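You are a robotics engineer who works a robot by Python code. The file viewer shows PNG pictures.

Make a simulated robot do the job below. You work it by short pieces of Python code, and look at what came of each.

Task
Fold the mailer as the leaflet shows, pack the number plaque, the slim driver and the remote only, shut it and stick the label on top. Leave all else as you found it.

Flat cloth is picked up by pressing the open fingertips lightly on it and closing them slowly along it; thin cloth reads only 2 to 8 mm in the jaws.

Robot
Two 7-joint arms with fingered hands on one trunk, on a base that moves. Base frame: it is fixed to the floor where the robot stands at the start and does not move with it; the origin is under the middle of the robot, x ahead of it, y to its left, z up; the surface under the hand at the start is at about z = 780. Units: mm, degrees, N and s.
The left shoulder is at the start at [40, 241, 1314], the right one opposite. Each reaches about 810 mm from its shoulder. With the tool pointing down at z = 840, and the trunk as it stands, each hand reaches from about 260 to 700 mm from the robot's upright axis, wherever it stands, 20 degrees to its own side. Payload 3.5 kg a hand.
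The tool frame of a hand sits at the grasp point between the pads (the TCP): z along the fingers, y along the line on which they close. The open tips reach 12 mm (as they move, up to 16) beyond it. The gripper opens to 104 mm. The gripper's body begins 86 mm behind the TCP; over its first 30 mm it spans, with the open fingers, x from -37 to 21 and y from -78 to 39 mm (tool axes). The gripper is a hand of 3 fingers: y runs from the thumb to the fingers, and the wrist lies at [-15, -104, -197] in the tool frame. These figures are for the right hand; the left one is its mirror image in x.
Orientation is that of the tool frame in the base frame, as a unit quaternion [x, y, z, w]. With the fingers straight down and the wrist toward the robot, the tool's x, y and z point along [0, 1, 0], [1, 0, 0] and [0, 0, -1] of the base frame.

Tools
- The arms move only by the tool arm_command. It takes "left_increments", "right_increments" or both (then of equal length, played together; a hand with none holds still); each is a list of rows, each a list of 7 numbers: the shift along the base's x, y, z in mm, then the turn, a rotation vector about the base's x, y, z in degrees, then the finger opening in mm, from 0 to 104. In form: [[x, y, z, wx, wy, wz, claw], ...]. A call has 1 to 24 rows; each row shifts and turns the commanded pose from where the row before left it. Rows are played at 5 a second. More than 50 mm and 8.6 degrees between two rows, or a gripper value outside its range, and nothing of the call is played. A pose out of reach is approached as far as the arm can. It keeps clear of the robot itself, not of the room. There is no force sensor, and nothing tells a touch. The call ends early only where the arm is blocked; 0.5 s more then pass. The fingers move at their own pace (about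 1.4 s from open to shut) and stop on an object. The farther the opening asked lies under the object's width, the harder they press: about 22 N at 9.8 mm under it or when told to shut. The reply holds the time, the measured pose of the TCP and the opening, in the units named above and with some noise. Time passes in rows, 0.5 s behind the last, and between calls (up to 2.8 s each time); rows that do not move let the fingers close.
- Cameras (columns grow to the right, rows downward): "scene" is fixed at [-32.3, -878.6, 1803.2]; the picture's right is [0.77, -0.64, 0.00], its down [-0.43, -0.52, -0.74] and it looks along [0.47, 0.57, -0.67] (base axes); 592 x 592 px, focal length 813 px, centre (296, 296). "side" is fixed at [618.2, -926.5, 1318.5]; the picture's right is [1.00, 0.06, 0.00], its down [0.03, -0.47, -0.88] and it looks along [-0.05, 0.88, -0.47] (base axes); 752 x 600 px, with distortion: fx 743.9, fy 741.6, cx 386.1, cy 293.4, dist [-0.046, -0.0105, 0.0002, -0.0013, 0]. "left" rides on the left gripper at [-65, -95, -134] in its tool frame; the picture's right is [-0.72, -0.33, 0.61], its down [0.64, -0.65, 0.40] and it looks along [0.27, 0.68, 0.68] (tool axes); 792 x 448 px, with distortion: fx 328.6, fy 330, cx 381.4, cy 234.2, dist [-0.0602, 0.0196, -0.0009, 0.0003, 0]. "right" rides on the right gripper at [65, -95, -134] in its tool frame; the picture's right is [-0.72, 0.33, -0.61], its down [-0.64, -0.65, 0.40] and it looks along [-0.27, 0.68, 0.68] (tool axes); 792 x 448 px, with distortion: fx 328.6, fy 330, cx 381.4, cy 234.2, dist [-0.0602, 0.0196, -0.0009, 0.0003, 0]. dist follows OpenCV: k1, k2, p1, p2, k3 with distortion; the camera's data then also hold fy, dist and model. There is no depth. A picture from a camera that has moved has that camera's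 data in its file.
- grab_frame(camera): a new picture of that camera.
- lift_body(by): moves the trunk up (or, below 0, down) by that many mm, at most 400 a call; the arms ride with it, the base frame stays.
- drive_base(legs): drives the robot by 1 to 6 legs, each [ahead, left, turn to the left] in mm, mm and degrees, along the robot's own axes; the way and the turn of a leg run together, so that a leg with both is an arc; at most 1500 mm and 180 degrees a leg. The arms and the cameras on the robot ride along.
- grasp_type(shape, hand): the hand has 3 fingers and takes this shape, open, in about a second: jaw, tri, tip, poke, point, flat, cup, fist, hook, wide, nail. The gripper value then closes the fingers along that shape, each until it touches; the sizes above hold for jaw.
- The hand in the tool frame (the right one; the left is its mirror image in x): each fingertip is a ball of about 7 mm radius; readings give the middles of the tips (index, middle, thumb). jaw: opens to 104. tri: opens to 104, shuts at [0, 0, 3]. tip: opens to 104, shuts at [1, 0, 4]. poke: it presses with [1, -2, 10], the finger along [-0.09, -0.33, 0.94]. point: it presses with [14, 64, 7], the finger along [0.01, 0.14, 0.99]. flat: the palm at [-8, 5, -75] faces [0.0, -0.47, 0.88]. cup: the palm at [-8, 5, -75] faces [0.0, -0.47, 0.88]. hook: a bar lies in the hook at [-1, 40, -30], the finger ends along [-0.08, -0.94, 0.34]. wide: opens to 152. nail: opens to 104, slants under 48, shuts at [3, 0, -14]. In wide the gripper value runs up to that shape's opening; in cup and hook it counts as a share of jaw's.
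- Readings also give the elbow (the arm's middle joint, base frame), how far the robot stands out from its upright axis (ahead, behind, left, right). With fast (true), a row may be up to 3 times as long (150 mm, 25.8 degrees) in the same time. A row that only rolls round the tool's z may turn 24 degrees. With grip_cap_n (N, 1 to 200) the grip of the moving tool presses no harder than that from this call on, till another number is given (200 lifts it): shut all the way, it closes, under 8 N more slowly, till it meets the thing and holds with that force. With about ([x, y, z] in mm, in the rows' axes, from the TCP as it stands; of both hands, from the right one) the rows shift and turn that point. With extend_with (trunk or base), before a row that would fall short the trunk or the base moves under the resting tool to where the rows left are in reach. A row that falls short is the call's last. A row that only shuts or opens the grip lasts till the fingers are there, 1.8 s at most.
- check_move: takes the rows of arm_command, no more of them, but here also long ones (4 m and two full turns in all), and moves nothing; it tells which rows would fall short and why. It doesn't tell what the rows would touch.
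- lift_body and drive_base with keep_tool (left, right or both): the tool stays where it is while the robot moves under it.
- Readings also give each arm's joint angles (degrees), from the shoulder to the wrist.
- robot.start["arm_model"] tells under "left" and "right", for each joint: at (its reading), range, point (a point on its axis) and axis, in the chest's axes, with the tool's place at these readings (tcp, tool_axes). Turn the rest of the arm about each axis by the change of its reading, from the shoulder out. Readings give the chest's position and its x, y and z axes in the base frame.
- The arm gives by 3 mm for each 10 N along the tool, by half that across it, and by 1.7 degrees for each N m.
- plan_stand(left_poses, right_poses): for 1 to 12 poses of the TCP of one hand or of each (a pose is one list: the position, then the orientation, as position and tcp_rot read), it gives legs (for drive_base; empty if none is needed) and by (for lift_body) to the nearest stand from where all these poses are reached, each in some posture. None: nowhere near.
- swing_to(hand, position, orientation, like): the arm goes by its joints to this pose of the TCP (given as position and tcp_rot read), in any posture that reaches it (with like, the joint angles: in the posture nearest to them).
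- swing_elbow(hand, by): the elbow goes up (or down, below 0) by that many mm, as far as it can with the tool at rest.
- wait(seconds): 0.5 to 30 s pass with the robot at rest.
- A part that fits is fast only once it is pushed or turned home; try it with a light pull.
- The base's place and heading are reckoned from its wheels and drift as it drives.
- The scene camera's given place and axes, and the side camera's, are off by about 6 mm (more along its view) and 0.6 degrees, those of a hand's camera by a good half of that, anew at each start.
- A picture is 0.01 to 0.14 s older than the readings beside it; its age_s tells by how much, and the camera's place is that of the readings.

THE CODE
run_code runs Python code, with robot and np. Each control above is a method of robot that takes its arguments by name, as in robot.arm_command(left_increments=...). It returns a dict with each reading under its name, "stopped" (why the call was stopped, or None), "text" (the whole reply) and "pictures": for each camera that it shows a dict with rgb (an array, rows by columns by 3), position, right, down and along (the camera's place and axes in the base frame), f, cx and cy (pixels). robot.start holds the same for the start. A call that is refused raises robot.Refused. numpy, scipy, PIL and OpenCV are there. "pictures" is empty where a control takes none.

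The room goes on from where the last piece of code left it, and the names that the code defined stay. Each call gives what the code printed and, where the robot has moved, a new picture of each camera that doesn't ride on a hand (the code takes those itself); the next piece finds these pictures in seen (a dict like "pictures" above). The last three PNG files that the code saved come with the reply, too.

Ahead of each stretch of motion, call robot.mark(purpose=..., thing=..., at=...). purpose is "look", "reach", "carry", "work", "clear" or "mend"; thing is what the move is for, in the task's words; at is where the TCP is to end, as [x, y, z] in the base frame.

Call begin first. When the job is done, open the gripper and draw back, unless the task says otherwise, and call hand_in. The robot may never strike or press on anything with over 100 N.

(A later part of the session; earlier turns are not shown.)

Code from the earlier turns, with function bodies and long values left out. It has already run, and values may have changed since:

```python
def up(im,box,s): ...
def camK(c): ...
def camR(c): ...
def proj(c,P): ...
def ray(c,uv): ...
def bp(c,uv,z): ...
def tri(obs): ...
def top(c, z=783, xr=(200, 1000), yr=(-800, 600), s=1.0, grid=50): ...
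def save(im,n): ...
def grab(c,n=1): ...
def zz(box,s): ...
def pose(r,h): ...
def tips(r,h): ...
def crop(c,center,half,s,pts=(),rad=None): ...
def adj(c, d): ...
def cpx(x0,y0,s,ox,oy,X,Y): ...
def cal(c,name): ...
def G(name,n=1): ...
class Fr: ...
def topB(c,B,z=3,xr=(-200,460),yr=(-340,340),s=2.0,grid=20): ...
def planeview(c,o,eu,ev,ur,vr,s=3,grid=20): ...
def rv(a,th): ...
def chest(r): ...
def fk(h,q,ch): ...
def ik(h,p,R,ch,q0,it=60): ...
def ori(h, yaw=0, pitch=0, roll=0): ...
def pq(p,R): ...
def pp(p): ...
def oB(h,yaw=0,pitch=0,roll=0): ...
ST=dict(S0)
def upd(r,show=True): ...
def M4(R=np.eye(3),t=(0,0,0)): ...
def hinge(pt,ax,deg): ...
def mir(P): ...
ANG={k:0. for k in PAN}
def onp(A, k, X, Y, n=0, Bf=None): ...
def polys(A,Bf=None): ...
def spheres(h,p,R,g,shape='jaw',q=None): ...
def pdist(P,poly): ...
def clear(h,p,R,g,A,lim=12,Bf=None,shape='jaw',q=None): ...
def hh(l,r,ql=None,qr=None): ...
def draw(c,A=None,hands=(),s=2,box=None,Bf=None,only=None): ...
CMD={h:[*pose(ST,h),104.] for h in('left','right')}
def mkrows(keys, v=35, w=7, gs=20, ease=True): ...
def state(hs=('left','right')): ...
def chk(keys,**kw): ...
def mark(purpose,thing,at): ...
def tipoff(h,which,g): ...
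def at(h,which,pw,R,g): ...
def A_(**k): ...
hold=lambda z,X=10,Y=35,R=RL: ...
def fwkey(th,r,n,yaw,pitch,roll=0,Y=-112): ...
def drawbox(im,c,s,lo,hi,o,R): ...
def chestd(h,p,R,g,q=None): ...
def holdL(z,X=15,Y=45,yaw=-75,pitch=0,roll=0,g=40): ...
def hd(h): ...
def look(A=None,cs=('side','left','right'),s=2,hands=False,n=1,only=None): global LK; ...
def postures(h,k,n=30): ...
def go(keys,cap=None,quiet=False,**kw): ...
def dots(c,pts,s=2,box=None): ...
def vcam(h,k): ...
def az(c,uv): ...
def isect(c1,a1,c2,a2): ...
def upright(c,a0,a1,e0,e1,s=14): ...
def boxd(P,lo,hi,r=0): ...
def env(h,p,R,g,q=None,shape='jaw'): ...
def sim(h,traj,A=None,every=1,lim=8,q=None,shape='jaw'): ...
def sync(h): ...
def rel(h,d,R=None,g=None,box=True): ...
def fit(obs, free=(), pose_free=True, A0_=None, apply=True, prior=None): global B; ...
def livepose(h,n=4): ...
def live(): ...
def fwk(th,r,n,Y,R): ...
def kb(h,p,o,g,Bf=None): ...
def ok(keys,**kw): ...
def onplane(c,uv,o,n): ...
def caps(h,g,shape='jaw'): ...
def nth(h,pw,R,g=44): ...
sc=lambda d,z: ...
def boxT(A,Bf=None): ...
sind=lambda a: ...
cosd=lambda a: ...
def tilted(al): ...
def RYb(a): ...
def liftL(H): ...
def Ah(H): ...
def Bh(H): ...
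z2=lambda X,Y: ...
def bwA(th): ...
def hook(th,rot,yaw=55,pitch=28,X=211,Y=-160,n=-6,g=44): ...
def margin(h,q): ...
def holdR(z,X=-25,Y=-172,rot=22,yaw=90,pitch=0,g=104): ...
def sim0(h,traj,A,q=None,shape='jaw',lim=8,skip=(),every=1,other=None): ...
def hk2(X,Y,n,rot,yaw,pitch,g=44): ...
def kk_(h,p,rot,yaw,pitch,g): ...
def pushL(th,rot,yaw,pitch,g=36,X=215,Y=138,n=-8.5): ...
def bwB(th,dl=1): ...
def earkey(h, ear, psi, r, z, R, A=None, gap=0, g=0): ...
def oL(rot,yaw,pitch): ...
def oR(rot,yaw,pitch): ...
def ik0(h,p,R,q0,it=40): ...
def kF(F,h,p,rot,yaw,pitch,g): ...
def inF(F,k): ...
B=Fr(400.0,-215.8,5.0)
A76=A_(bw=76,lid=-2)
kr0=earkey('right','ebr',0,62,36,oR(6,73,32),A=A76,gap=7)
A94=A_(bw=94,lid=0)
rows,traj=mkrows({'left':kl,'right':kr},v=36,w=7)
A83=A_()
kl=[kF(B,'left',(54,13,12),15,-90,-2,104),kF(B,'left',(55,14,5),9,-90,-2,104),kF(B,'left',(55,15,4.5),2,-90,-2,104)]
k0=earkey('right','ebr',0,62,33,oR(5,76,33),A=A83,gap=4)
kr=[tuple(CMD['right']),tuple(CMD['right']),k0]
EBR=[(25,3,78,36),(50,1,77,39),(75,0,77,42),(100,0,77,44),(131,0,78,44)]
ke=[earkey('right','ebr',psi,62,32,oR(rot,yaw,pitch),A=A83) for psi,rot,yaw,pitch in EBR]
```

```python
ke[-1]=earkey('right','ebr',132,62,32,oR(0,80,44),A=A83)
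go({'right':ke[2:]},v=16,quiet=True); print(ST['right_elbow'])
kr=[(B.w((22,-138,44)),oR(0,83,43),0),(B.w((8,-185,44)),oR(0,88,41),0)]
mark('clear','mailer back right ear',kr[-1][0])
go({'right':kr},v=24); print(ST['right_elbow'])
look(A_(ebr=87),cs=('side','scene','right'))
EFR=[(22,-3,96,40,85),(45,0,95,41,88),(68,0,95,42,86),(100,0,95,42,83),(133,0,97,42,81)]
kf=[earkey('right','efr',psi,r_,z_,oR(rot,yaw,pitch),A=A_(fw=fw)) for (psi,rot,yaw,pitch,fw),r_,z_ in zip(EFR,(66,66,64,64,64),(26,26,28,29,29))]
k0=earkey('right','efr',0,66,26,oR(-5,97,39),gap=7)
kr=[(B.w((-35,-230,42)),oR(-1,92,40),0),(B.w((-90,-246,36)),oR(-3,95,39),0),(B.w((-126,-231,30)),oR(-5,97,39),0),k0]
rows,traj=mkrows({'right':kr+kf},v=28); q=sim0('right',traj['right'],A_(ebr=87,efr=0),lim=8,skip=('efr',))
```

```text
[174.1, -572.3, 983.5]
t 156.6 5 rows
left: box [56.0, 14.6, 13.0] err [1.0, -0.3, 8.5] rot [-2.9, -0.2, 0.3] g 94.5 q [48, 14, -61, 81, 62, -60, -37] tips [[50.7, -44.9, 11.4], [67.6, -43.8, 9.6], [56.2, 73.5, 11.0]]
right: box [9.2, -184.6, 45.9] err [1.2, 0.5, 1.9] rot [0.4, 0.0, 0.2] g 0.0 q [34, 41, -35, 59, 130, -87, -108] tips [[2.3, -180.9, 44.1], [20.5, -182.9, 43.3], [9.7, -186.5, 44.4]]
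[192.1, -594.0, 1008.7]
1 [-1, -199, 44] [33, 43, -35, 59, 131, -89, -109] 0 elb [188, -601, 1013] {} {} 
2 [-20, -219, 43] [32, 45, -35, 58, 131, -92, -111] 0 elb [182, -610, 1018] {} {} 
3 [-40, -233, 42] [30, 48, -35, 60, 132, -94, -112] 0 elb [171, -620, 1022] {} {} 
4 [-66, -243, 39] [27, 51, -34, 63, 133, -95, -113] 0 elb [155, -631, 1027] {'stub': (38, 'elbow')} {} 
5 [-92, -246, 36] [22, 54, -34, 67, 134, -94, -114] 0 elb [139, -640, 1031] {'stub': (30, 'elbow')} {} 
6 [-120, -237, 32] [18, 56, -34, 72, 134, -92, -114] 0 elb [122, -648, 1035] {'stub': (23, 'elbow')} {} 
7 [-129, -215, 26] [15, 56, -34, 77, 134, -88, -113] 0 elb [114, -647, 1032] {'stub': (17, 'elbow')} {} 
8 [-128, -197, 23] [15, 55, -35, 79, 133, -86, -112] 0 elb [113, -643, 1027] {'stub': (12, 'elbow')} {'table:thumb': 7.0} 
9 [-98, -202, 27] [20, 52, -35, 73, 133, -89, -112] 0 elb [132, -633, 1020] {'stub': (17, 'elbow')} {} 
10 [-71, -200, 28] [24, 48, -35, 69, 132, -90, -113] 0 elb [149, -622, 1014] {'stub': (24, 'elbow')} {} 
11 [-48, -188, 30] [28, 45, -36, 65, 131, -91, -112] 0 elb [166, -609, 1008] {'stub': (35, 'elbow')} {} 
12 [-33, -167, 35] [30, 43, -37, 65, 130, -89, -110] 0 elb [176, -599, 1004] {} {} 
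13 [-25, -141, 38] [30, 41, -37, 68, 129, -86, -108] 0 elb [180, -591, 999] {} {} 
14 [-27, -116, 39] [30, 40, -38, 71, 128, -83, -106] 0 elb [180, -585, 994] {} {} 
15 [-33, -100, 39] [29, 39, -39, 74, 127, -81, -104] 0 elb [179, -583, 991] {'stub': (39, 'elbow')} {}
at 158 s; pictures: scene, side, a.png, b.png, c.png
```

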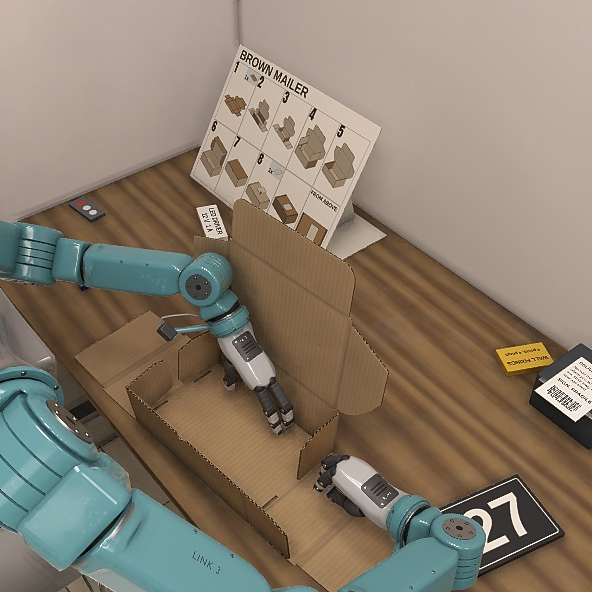

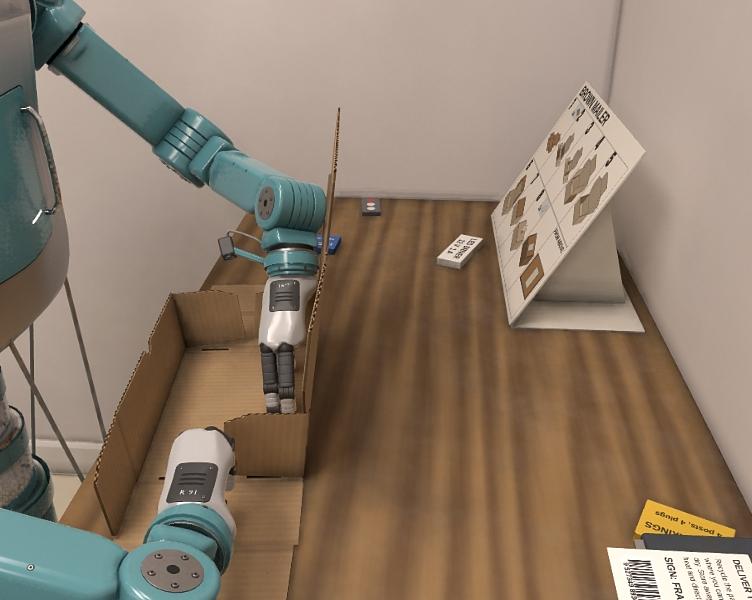

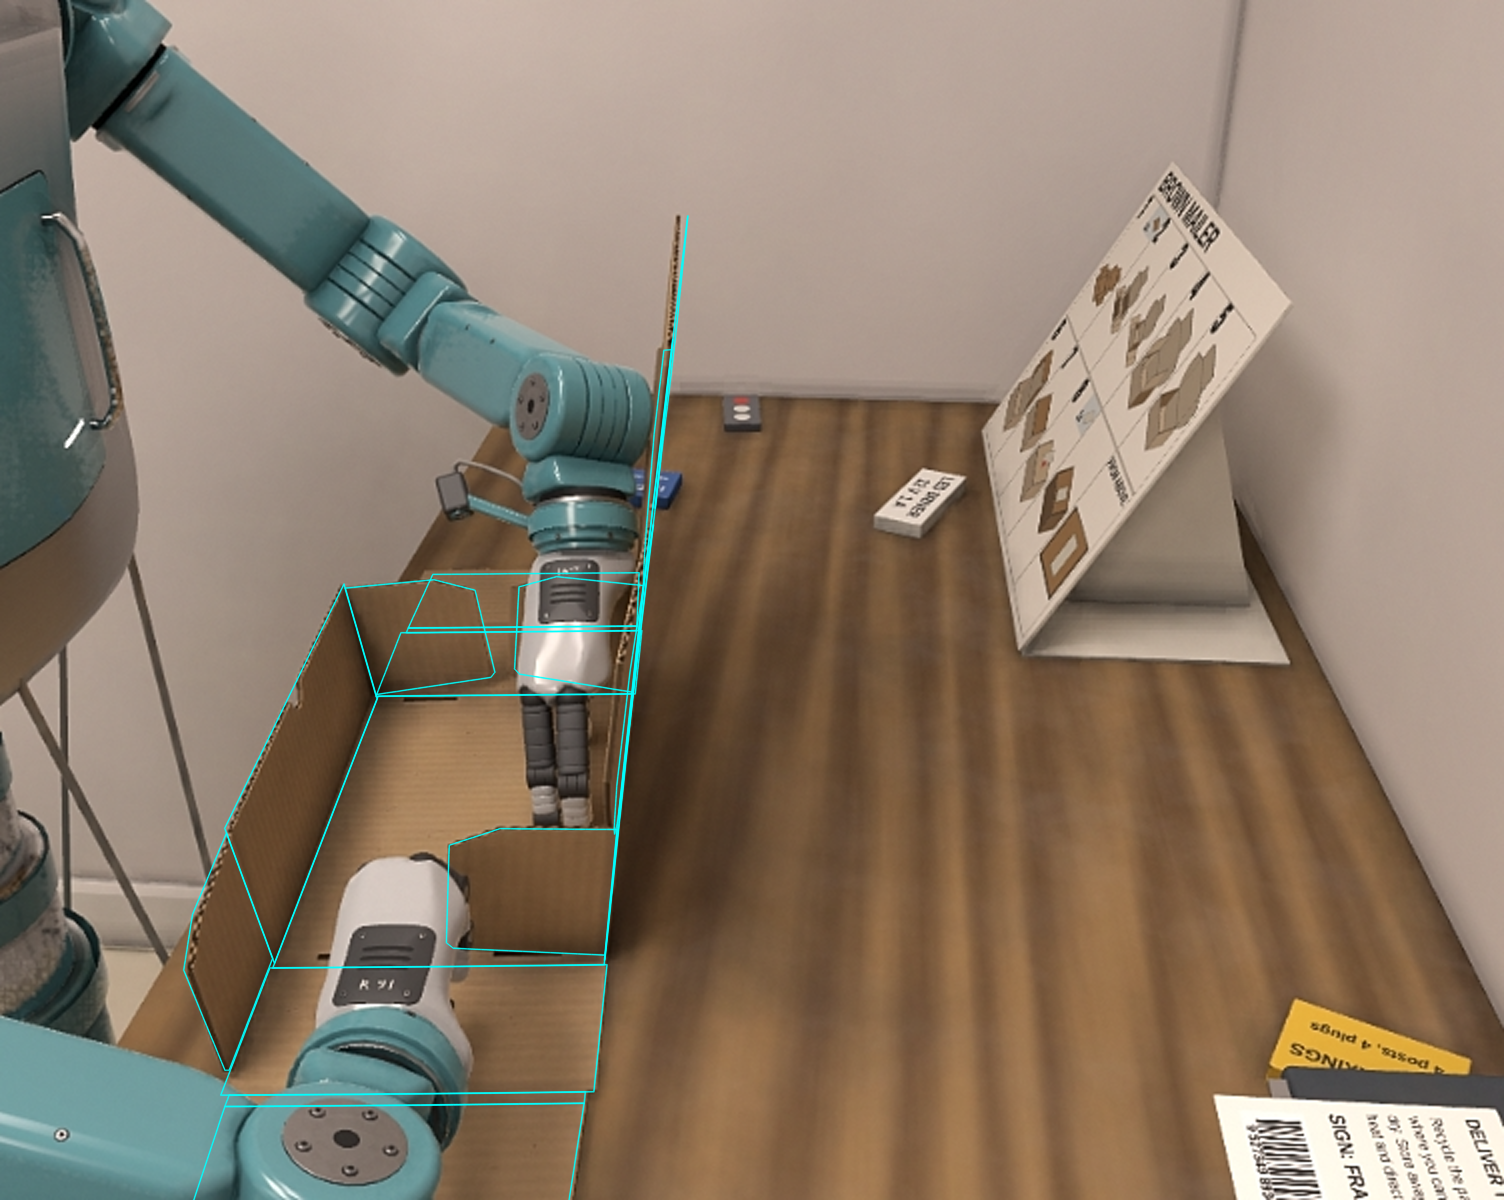

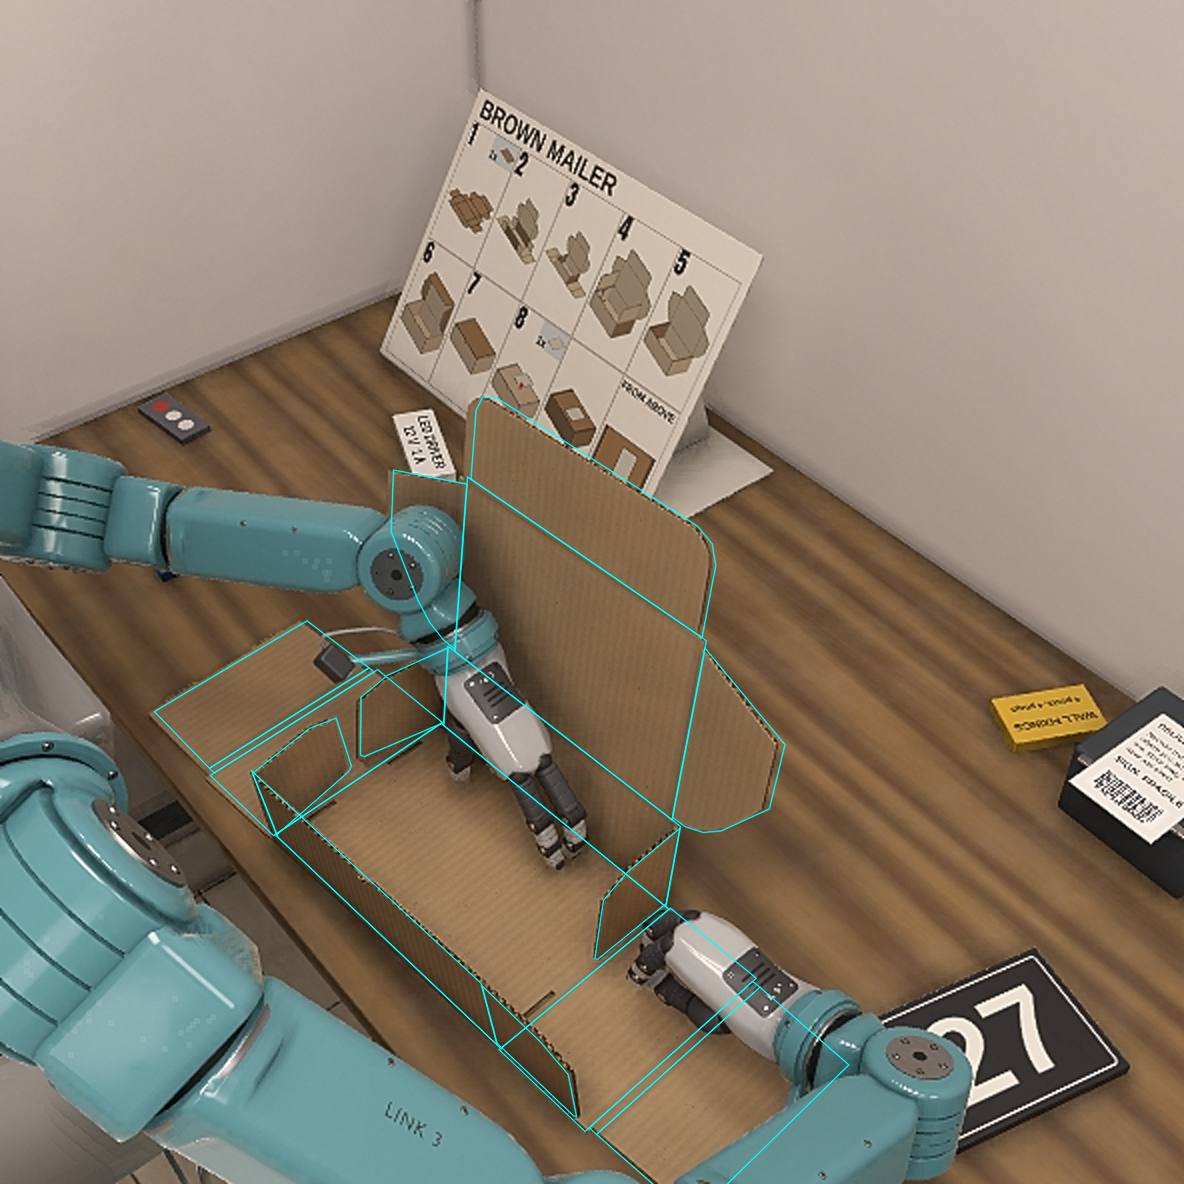

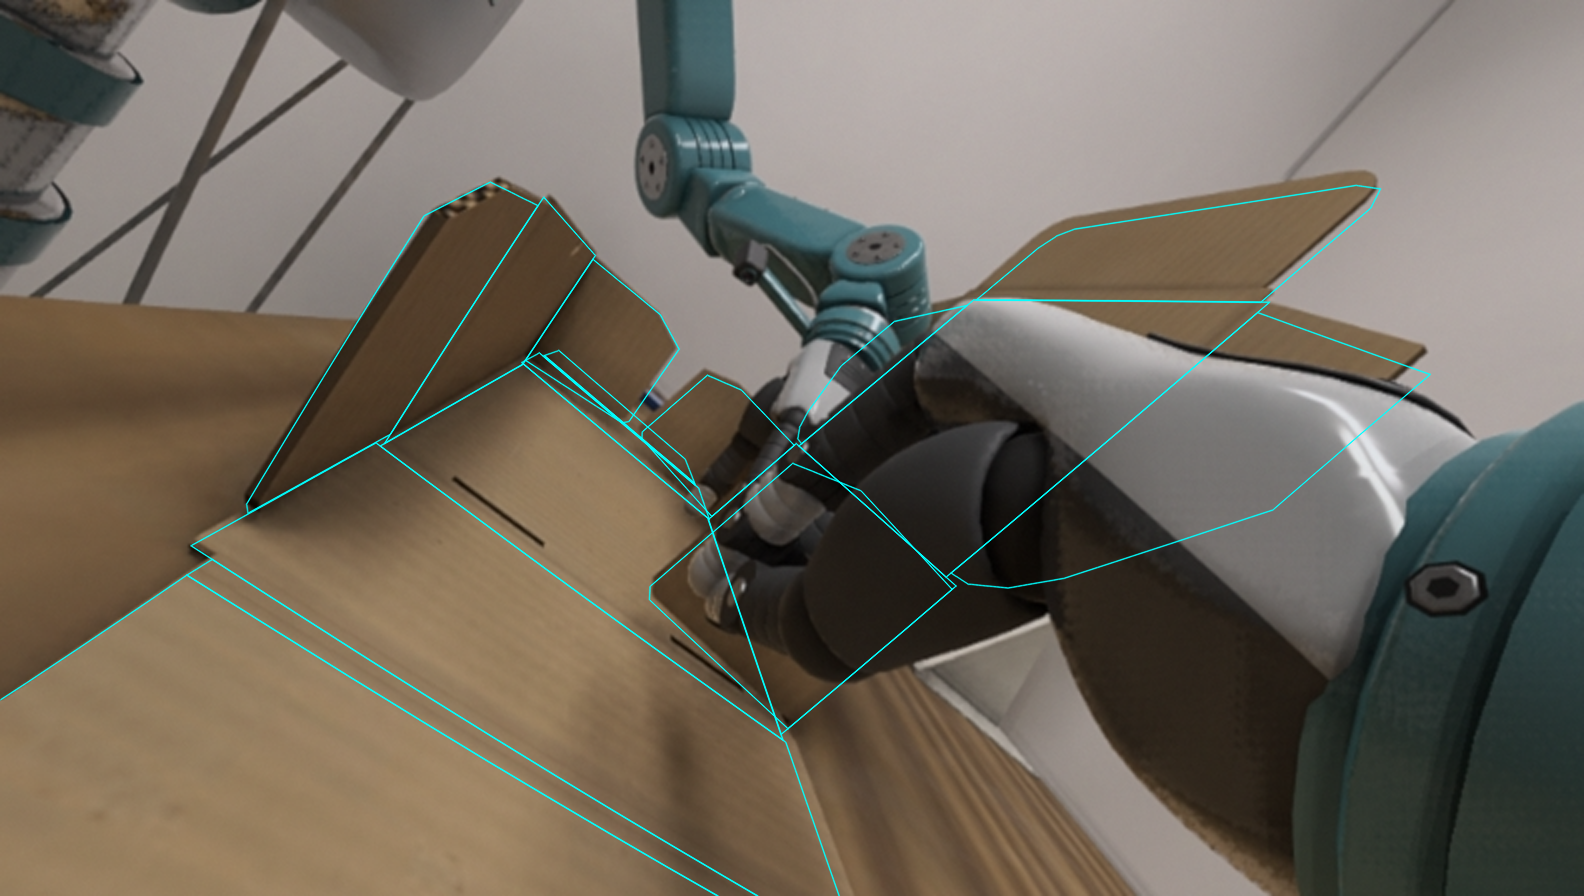

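```python
ANG.update(ebr=87,bw=84,fw=83)
mark('reach','mailer front right ear',k0[0])
r=upd(robot.swing_elbow(hand='right',by=40)); print(ST['right_elbow']); state()
rows,traj=mkrows({'right':kr+kf},v=28); q=sim0('right',traj['right'],A_(efr=0),lim=8,skip=('efr',),every=2)
def pinchL(z=72,Y=32,g=0,fw=83,dn=0):
    p=onp(A_(fw=fw),'fw',-86.5-z,Y,0); return (p+[0,0,-dn],oB('left',-180,-(90-fw),20),g)
PL=pinchL(g=40)
kl=[kF(B,'left',(50,15,22),4,-91,-2,100),kb('left',(15,20,85),(-108,-2,5),75),kb('left',(-45,28,128),(-148,-4,13),50),(PL[0]+[0,0,45]+B.R@[-3,8,0],PL[1],40),PL]
rows,traj=mkrows({'left':kl},v=36,w=8); q=sim0('left',traj['left'],ANG,lim=10)
```

```text
[212.2, -617.2, 1046.6]
left: box [56.0, 14.6, 13.1] err [1.0, -0.3, 8.6] rot [-2.9, -0.2, 0.3] g 94.5 q [48, 14, -61, 81, 62, -60, -37] tips [[50.7, -44.9, 11.5], [67.6, -43.8, 9.7], [56.2, 73.5, 11.1]]
right: box [9.0, -184.3, 45.4] err [0.9, 0.8, 1.4] rot [0.3, 0.1, 0.1] g 0.0 q [45, 48, -63, 59, 151, -80, -117] tips [[2.0, -180.6, 43.5], [20.2, -182.6, 42.8], [9.4, -186.2, 43.9]]
1 [-1, -199, 44] [45, 50, -63, 59, 150, -82, -118] 0 elb [206, -621, 1049] {} {} 
3 [-40, -233, 42] [43, 55, -64, 60, 150, -87, -121] 0 elb [189, -638, 1059] {} {} 
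5 [-92, -246, 36] [38, 61, -65, 67, 151, -87, -123] 0 elb [162, -658, 1070] {} {} 
7 [-129, -215, 26] [33, 63, -66, 77, 151, -81, -123] 0 elb [145, -665, 1073] {} {} 
9 [-98, -202, 27] [36, 59, -65, 73, 150, -81, -122] 0 elb [161, -653, 1062] {} {} 
11 [-48, -188, 30] [41, 52, -64, 65, 149, -83, -122] 0 elb [189, -629, 1046] {} {} 
13 [-25, -141, 38] [43, 48, -65, 68, 148, -77, -117] 0 elb [204, -614, 1039] {} {} 
15 [-33, -100, 39] [43, 47, -66, 74, 146, -72, -115] 0 elb [207, -608, 1033] {} {} 
1 [50, 15, 21] [49, 14, -62, 85, 58, -63, -33] 0 elb [273, 123, 998] {} {'base:thumb': 9.9, 'base:index': 5.4, 'base:middle': 5.6, 'lid:wrist': -0.8, 'lid:flange': 5.3, 'lid:forearm': 7.1, 'dl:wrist': 0.0, 'dl:forearm': 7.9, 'table:index': 8.4, 'table:middle': 8.6} 
2 [38, 16, 49] [51, 16, -62, 90, 61, -67, -34] 0 elb [279, 131, 1006] {} {'lid:wrist': 8.6, 'dl:wrist': 9.2} 
3 [24, 19, 74] [53, 16, -62, 94, 66, -71, -39] 0 elb [286, 135, 1015] {} {} 
4 [12, 20, 89] [55, 17, -62, 96, 70, -74, -43] 0 elb [291, 137, 1021] {} {} 
5 [1, 22, 99] [56, 17, -63, 97, 73, -76, -48] 0 elb [294, 138, 1026] {} {} 
6 [-8, 23, 109] [57, 17, -63, 99, 76, -78, -52] 0 elb [297, 139, 1030] {} {} 
7 [-17, 24, 117] [58, 17, -63, 100, 78, -80, -57] 0 elb [300, 139, 1034] {} {} 
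8 [-26, 25, 123] [59, 17, -64, 101, 80, -82, -61] 0 elb [302, 139, 1037] {} {} 
9 [-35, 27, 127] [59, 17, -64, 103, 82, -83, -66] 0 elb [303, 138, 1039] {} {} 
10 [-45, 28, 128] [59, 17, -65, 104, 83, -85, -71] 0 elb [304, 138, 1039] {} {} 
11 [-57, 30, 128] [59, 17, -66, 105, 85, -86, -76] 0 elb [304, 139, 1039] {} {} 
12 [-71, 33, 127] [59, 17, -67, 107, 86, -87, -83] 0 elb [303, 140, 1038] {} {} 
13 [-84, 36, 125] [59, 18, -68, 108, 88, -89, -89] 0 elb [301, 141, 1037] {} {} 
14 [-94, 39, 122] [59, 18, -69, 109, 88, -90, -94] 0 elb [300, 141, 1035] {} {} 
15 [-98, 40, 118] [58, 18, -69, 109, 88, -90, -96] 0 elb [299, 141, 1034] {} {} 
16 [-97, 36, 95] [57, 17, -71, 107, 86, -88, -99] 0 elb [293, 139, 1025] {} {} 
17 [-95, 32, 73] [55, 17, -72, 103, 84, -87, -102] 0 elb [289, 135, 1018] {} {}
at 159 s; pictures: scene, side
```

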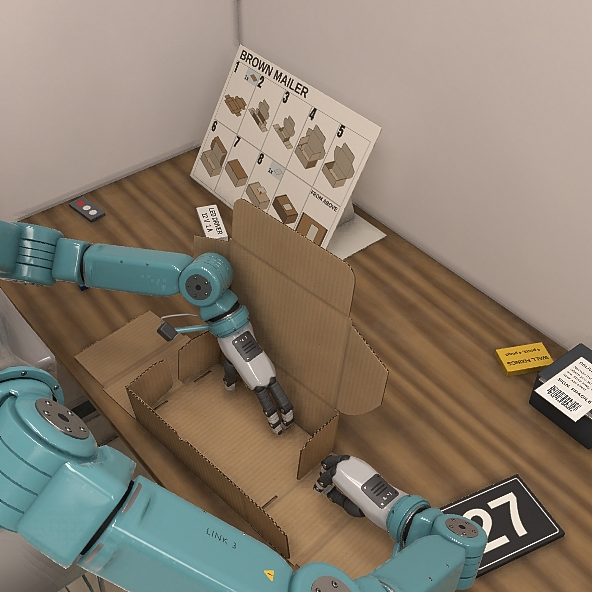

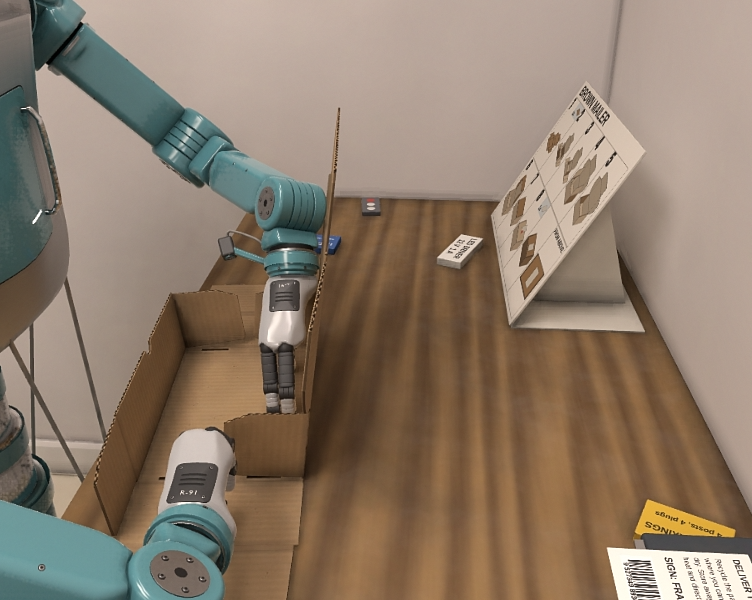

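```python
PL=pinchL(z=68,g=36)
kl=[kF(B,'left',(50,15,22),4,-91,-2,100),kb('left',(15,20,85),(-108,-2,5),75),kb('left',(-45,28,126),(-148,-4,13),50),(PL[0]+[0,0,46]+B.R@[-4,8,0],PL[1],38),PL]
k0=earkey('right','efr',0,66,27,oR(-5,97,39),gap=8)
kr=[tuple(CMD['right']),(B.w((-35,-230,42)),oR(-1,92,40),0),(B.w((-90,-246,36)),oR(-3,95,39),0),(B.w((-127,-231,30)),oR(-5,97,39),0),k0]
mark('reach','mailer front wall and front right ear',PL[0])
if ok({'left':kl,'right':kr},v=[30,36,36,36,22],w=8) and go({'left':kl,'right':kr},v=[30,36,36,36,22],w=8):
    print(ST['right_elbow'])
look(ANG,cs=('side','left','right'))
```

```text
t 163.6 18 rows
left: box [-95.1, 32.0, 69.2] err [-0.3, -0.0, 0.2] rot [0.2, 0.6, 0.0] g 35.1 q [55, 17, -72, 103, 84, -87, -102] tips [[-119.7, 35.6, 60.9], [-118.5, 19.6, 66.5], [-68.6, 32.7, 69.6]]
right: box [-130.3, -196.8, 24.7] err [-0.3, -0.3, 1.3] rot [-0.2, 0.0, 0.2] g 0.0 q [26, 61, -56, 80, 145, -79, -119] tips [[-138.0, -194.3, 23.4], [-119.8, -193.5, 21.0], [-129.7, -198.6, 23.2]]
[133.3, -659.7, 1059.2]
at 164 s; pictures: scene, side, a.png, b.png, c.png
```

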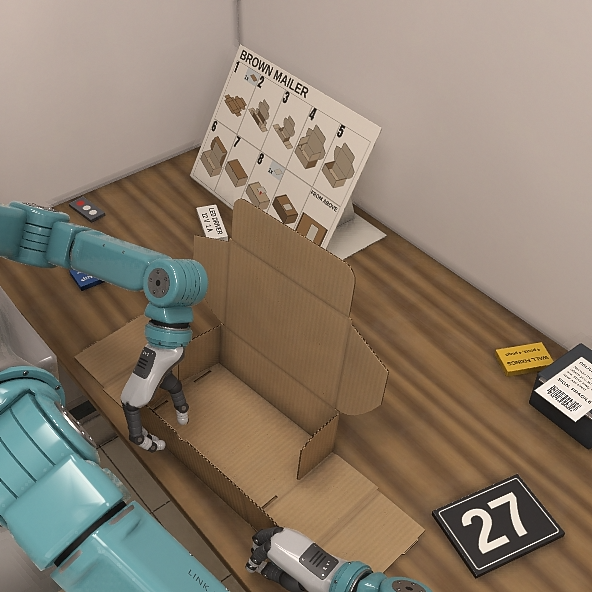

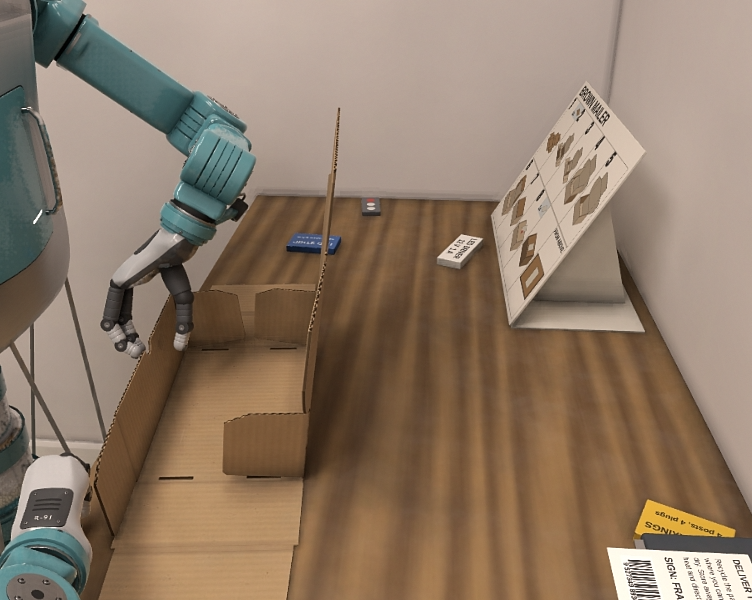

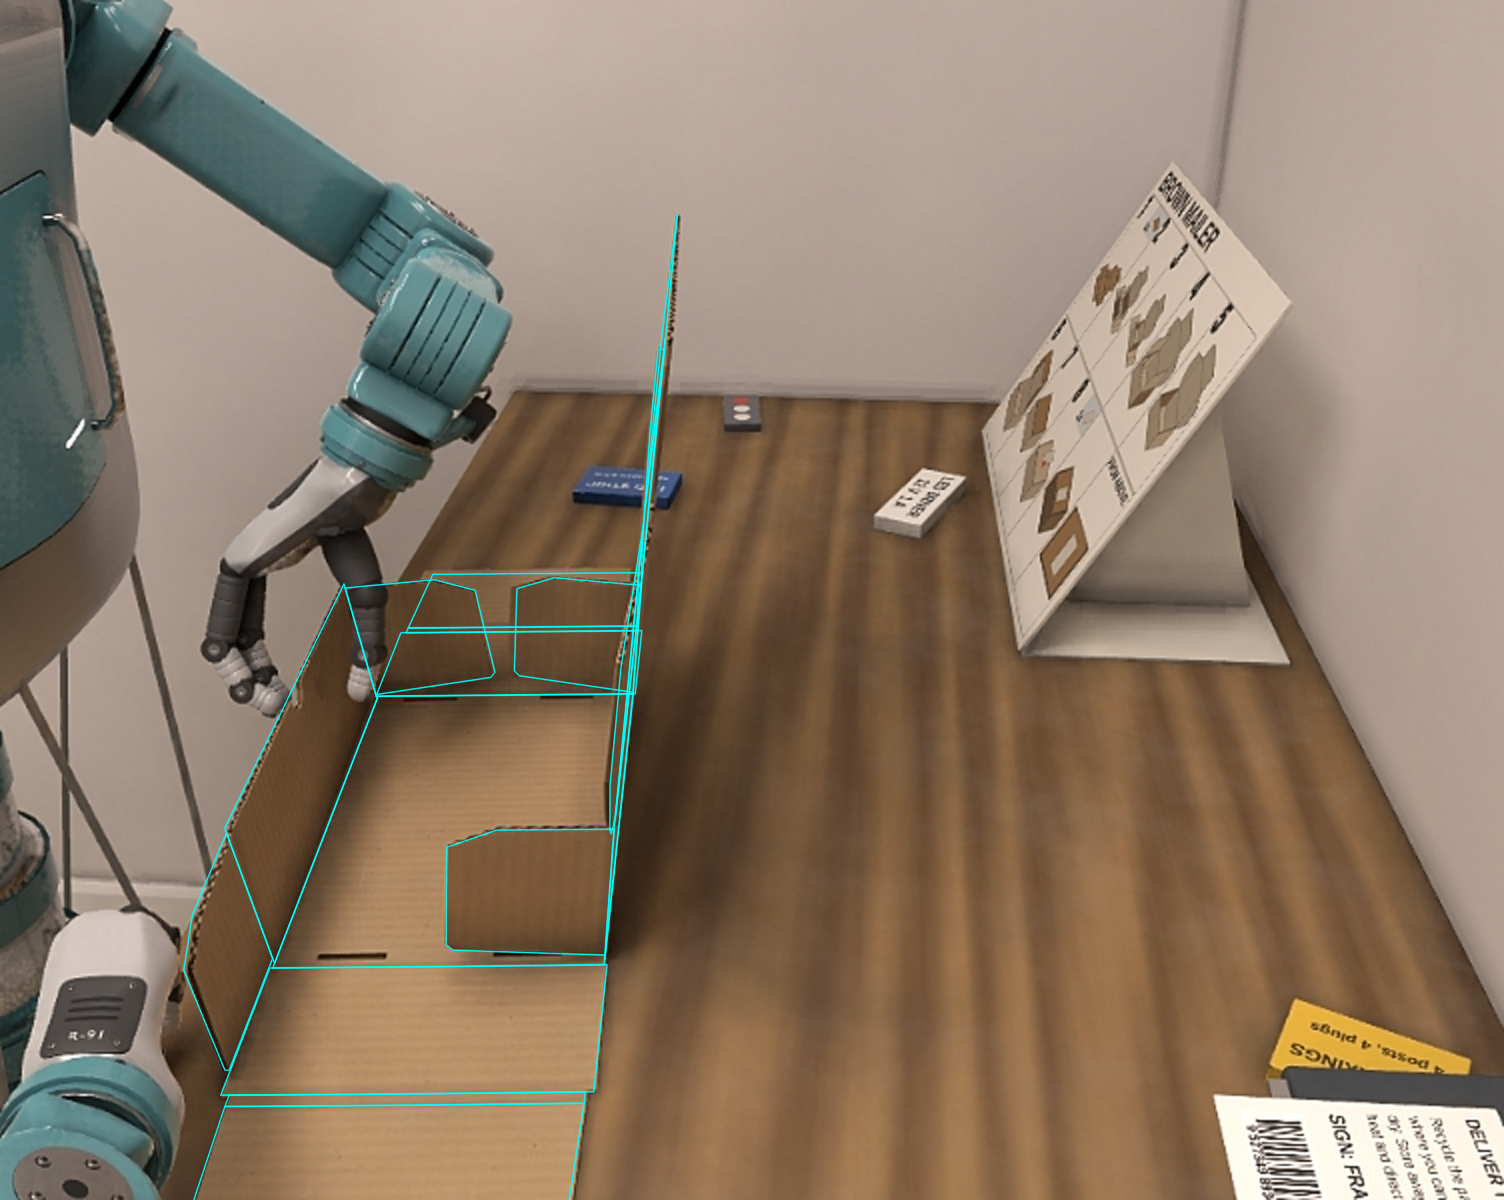

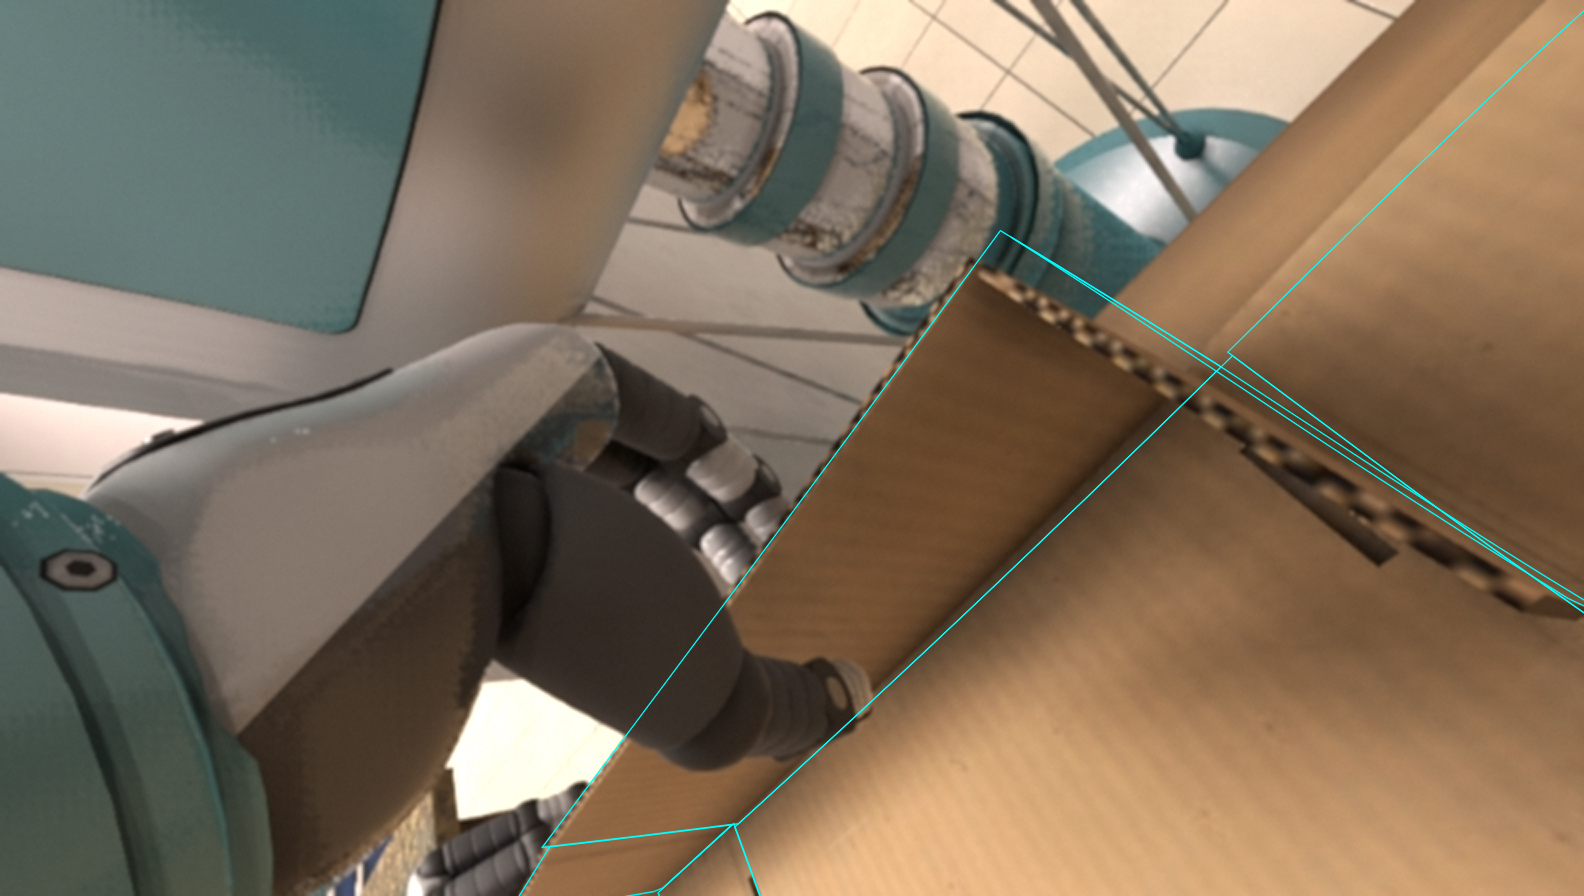

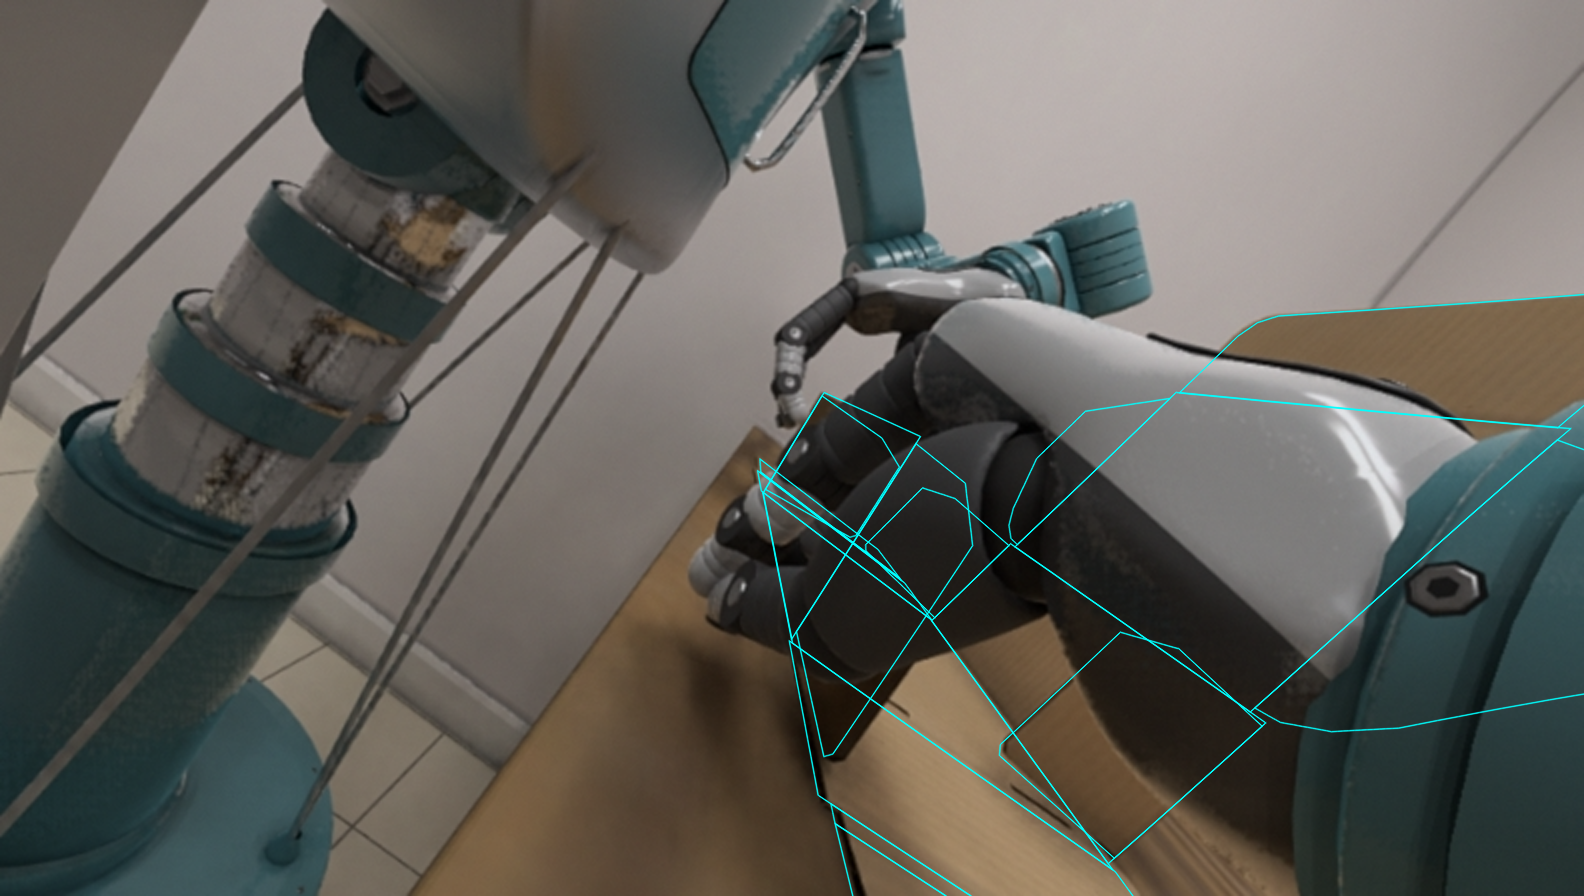

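```python
PL0=pinchL(z=68,g=0); PLd=pinchL(z=68,g=0,dn=5)
mark('reach','mailer front wall (hold it)',PLd[0])
go({'left':[PL0]},gs=40,quiet=True); go({'left':[PLd]},v=3,quiet=True)
EFR=[(22,-3,96,40,83),(45,0,95,41,83),(68,0,95,42,83),(100,0,95,42,82),(133,0,97,42,82)]
kf=[earkey('right','efr',psi,r_,z_,oR(rot,yaw,pitch),A=A_(fw=fw)) for (psi,rot,yaw,pitch,fw),r_,z_ in zip(EFR,(65,65,64,64,64),(28,29,30,30,30))]
mark('work','mailer front right ear',kf[-1][0])
if ok({'right':kf[:2]},v=16): go({'right':kf[:2]},v=16)
print(ST['right_elbow'])
look(A_(efr=45),cs=('side','scene','right'))
```

```text
t 167.7 5 rows
left: box [-94.9, 32.3, 66.7] err [-0.2, 0.3, 2.7] rot [0.2, 0.5, 0.2] g 0.1 q [55, 17, -73, 102, 84, -86, -103] tips [[-100.1, 33.2, 61.8], [-99.4, 21.1, 67.2], [-87.6, 31.6, 65.8]]
right: box [-63.7, -195.6, 32.5] err [1.0, 1.5, -0.9] rot [0.5, 0.0, -0.1] g 0.0 q [34, 54, -56, 69, 146, -84, -120] tips [[-71.1, -192.7, 30.6], [-52.9, -193.6, 29.9], [-63.0, -197.4, 31.0]]
[170.7, -636.2, 1043.9]
at 168 s; pictures: scene, side, a.png, b.png, c.png
```

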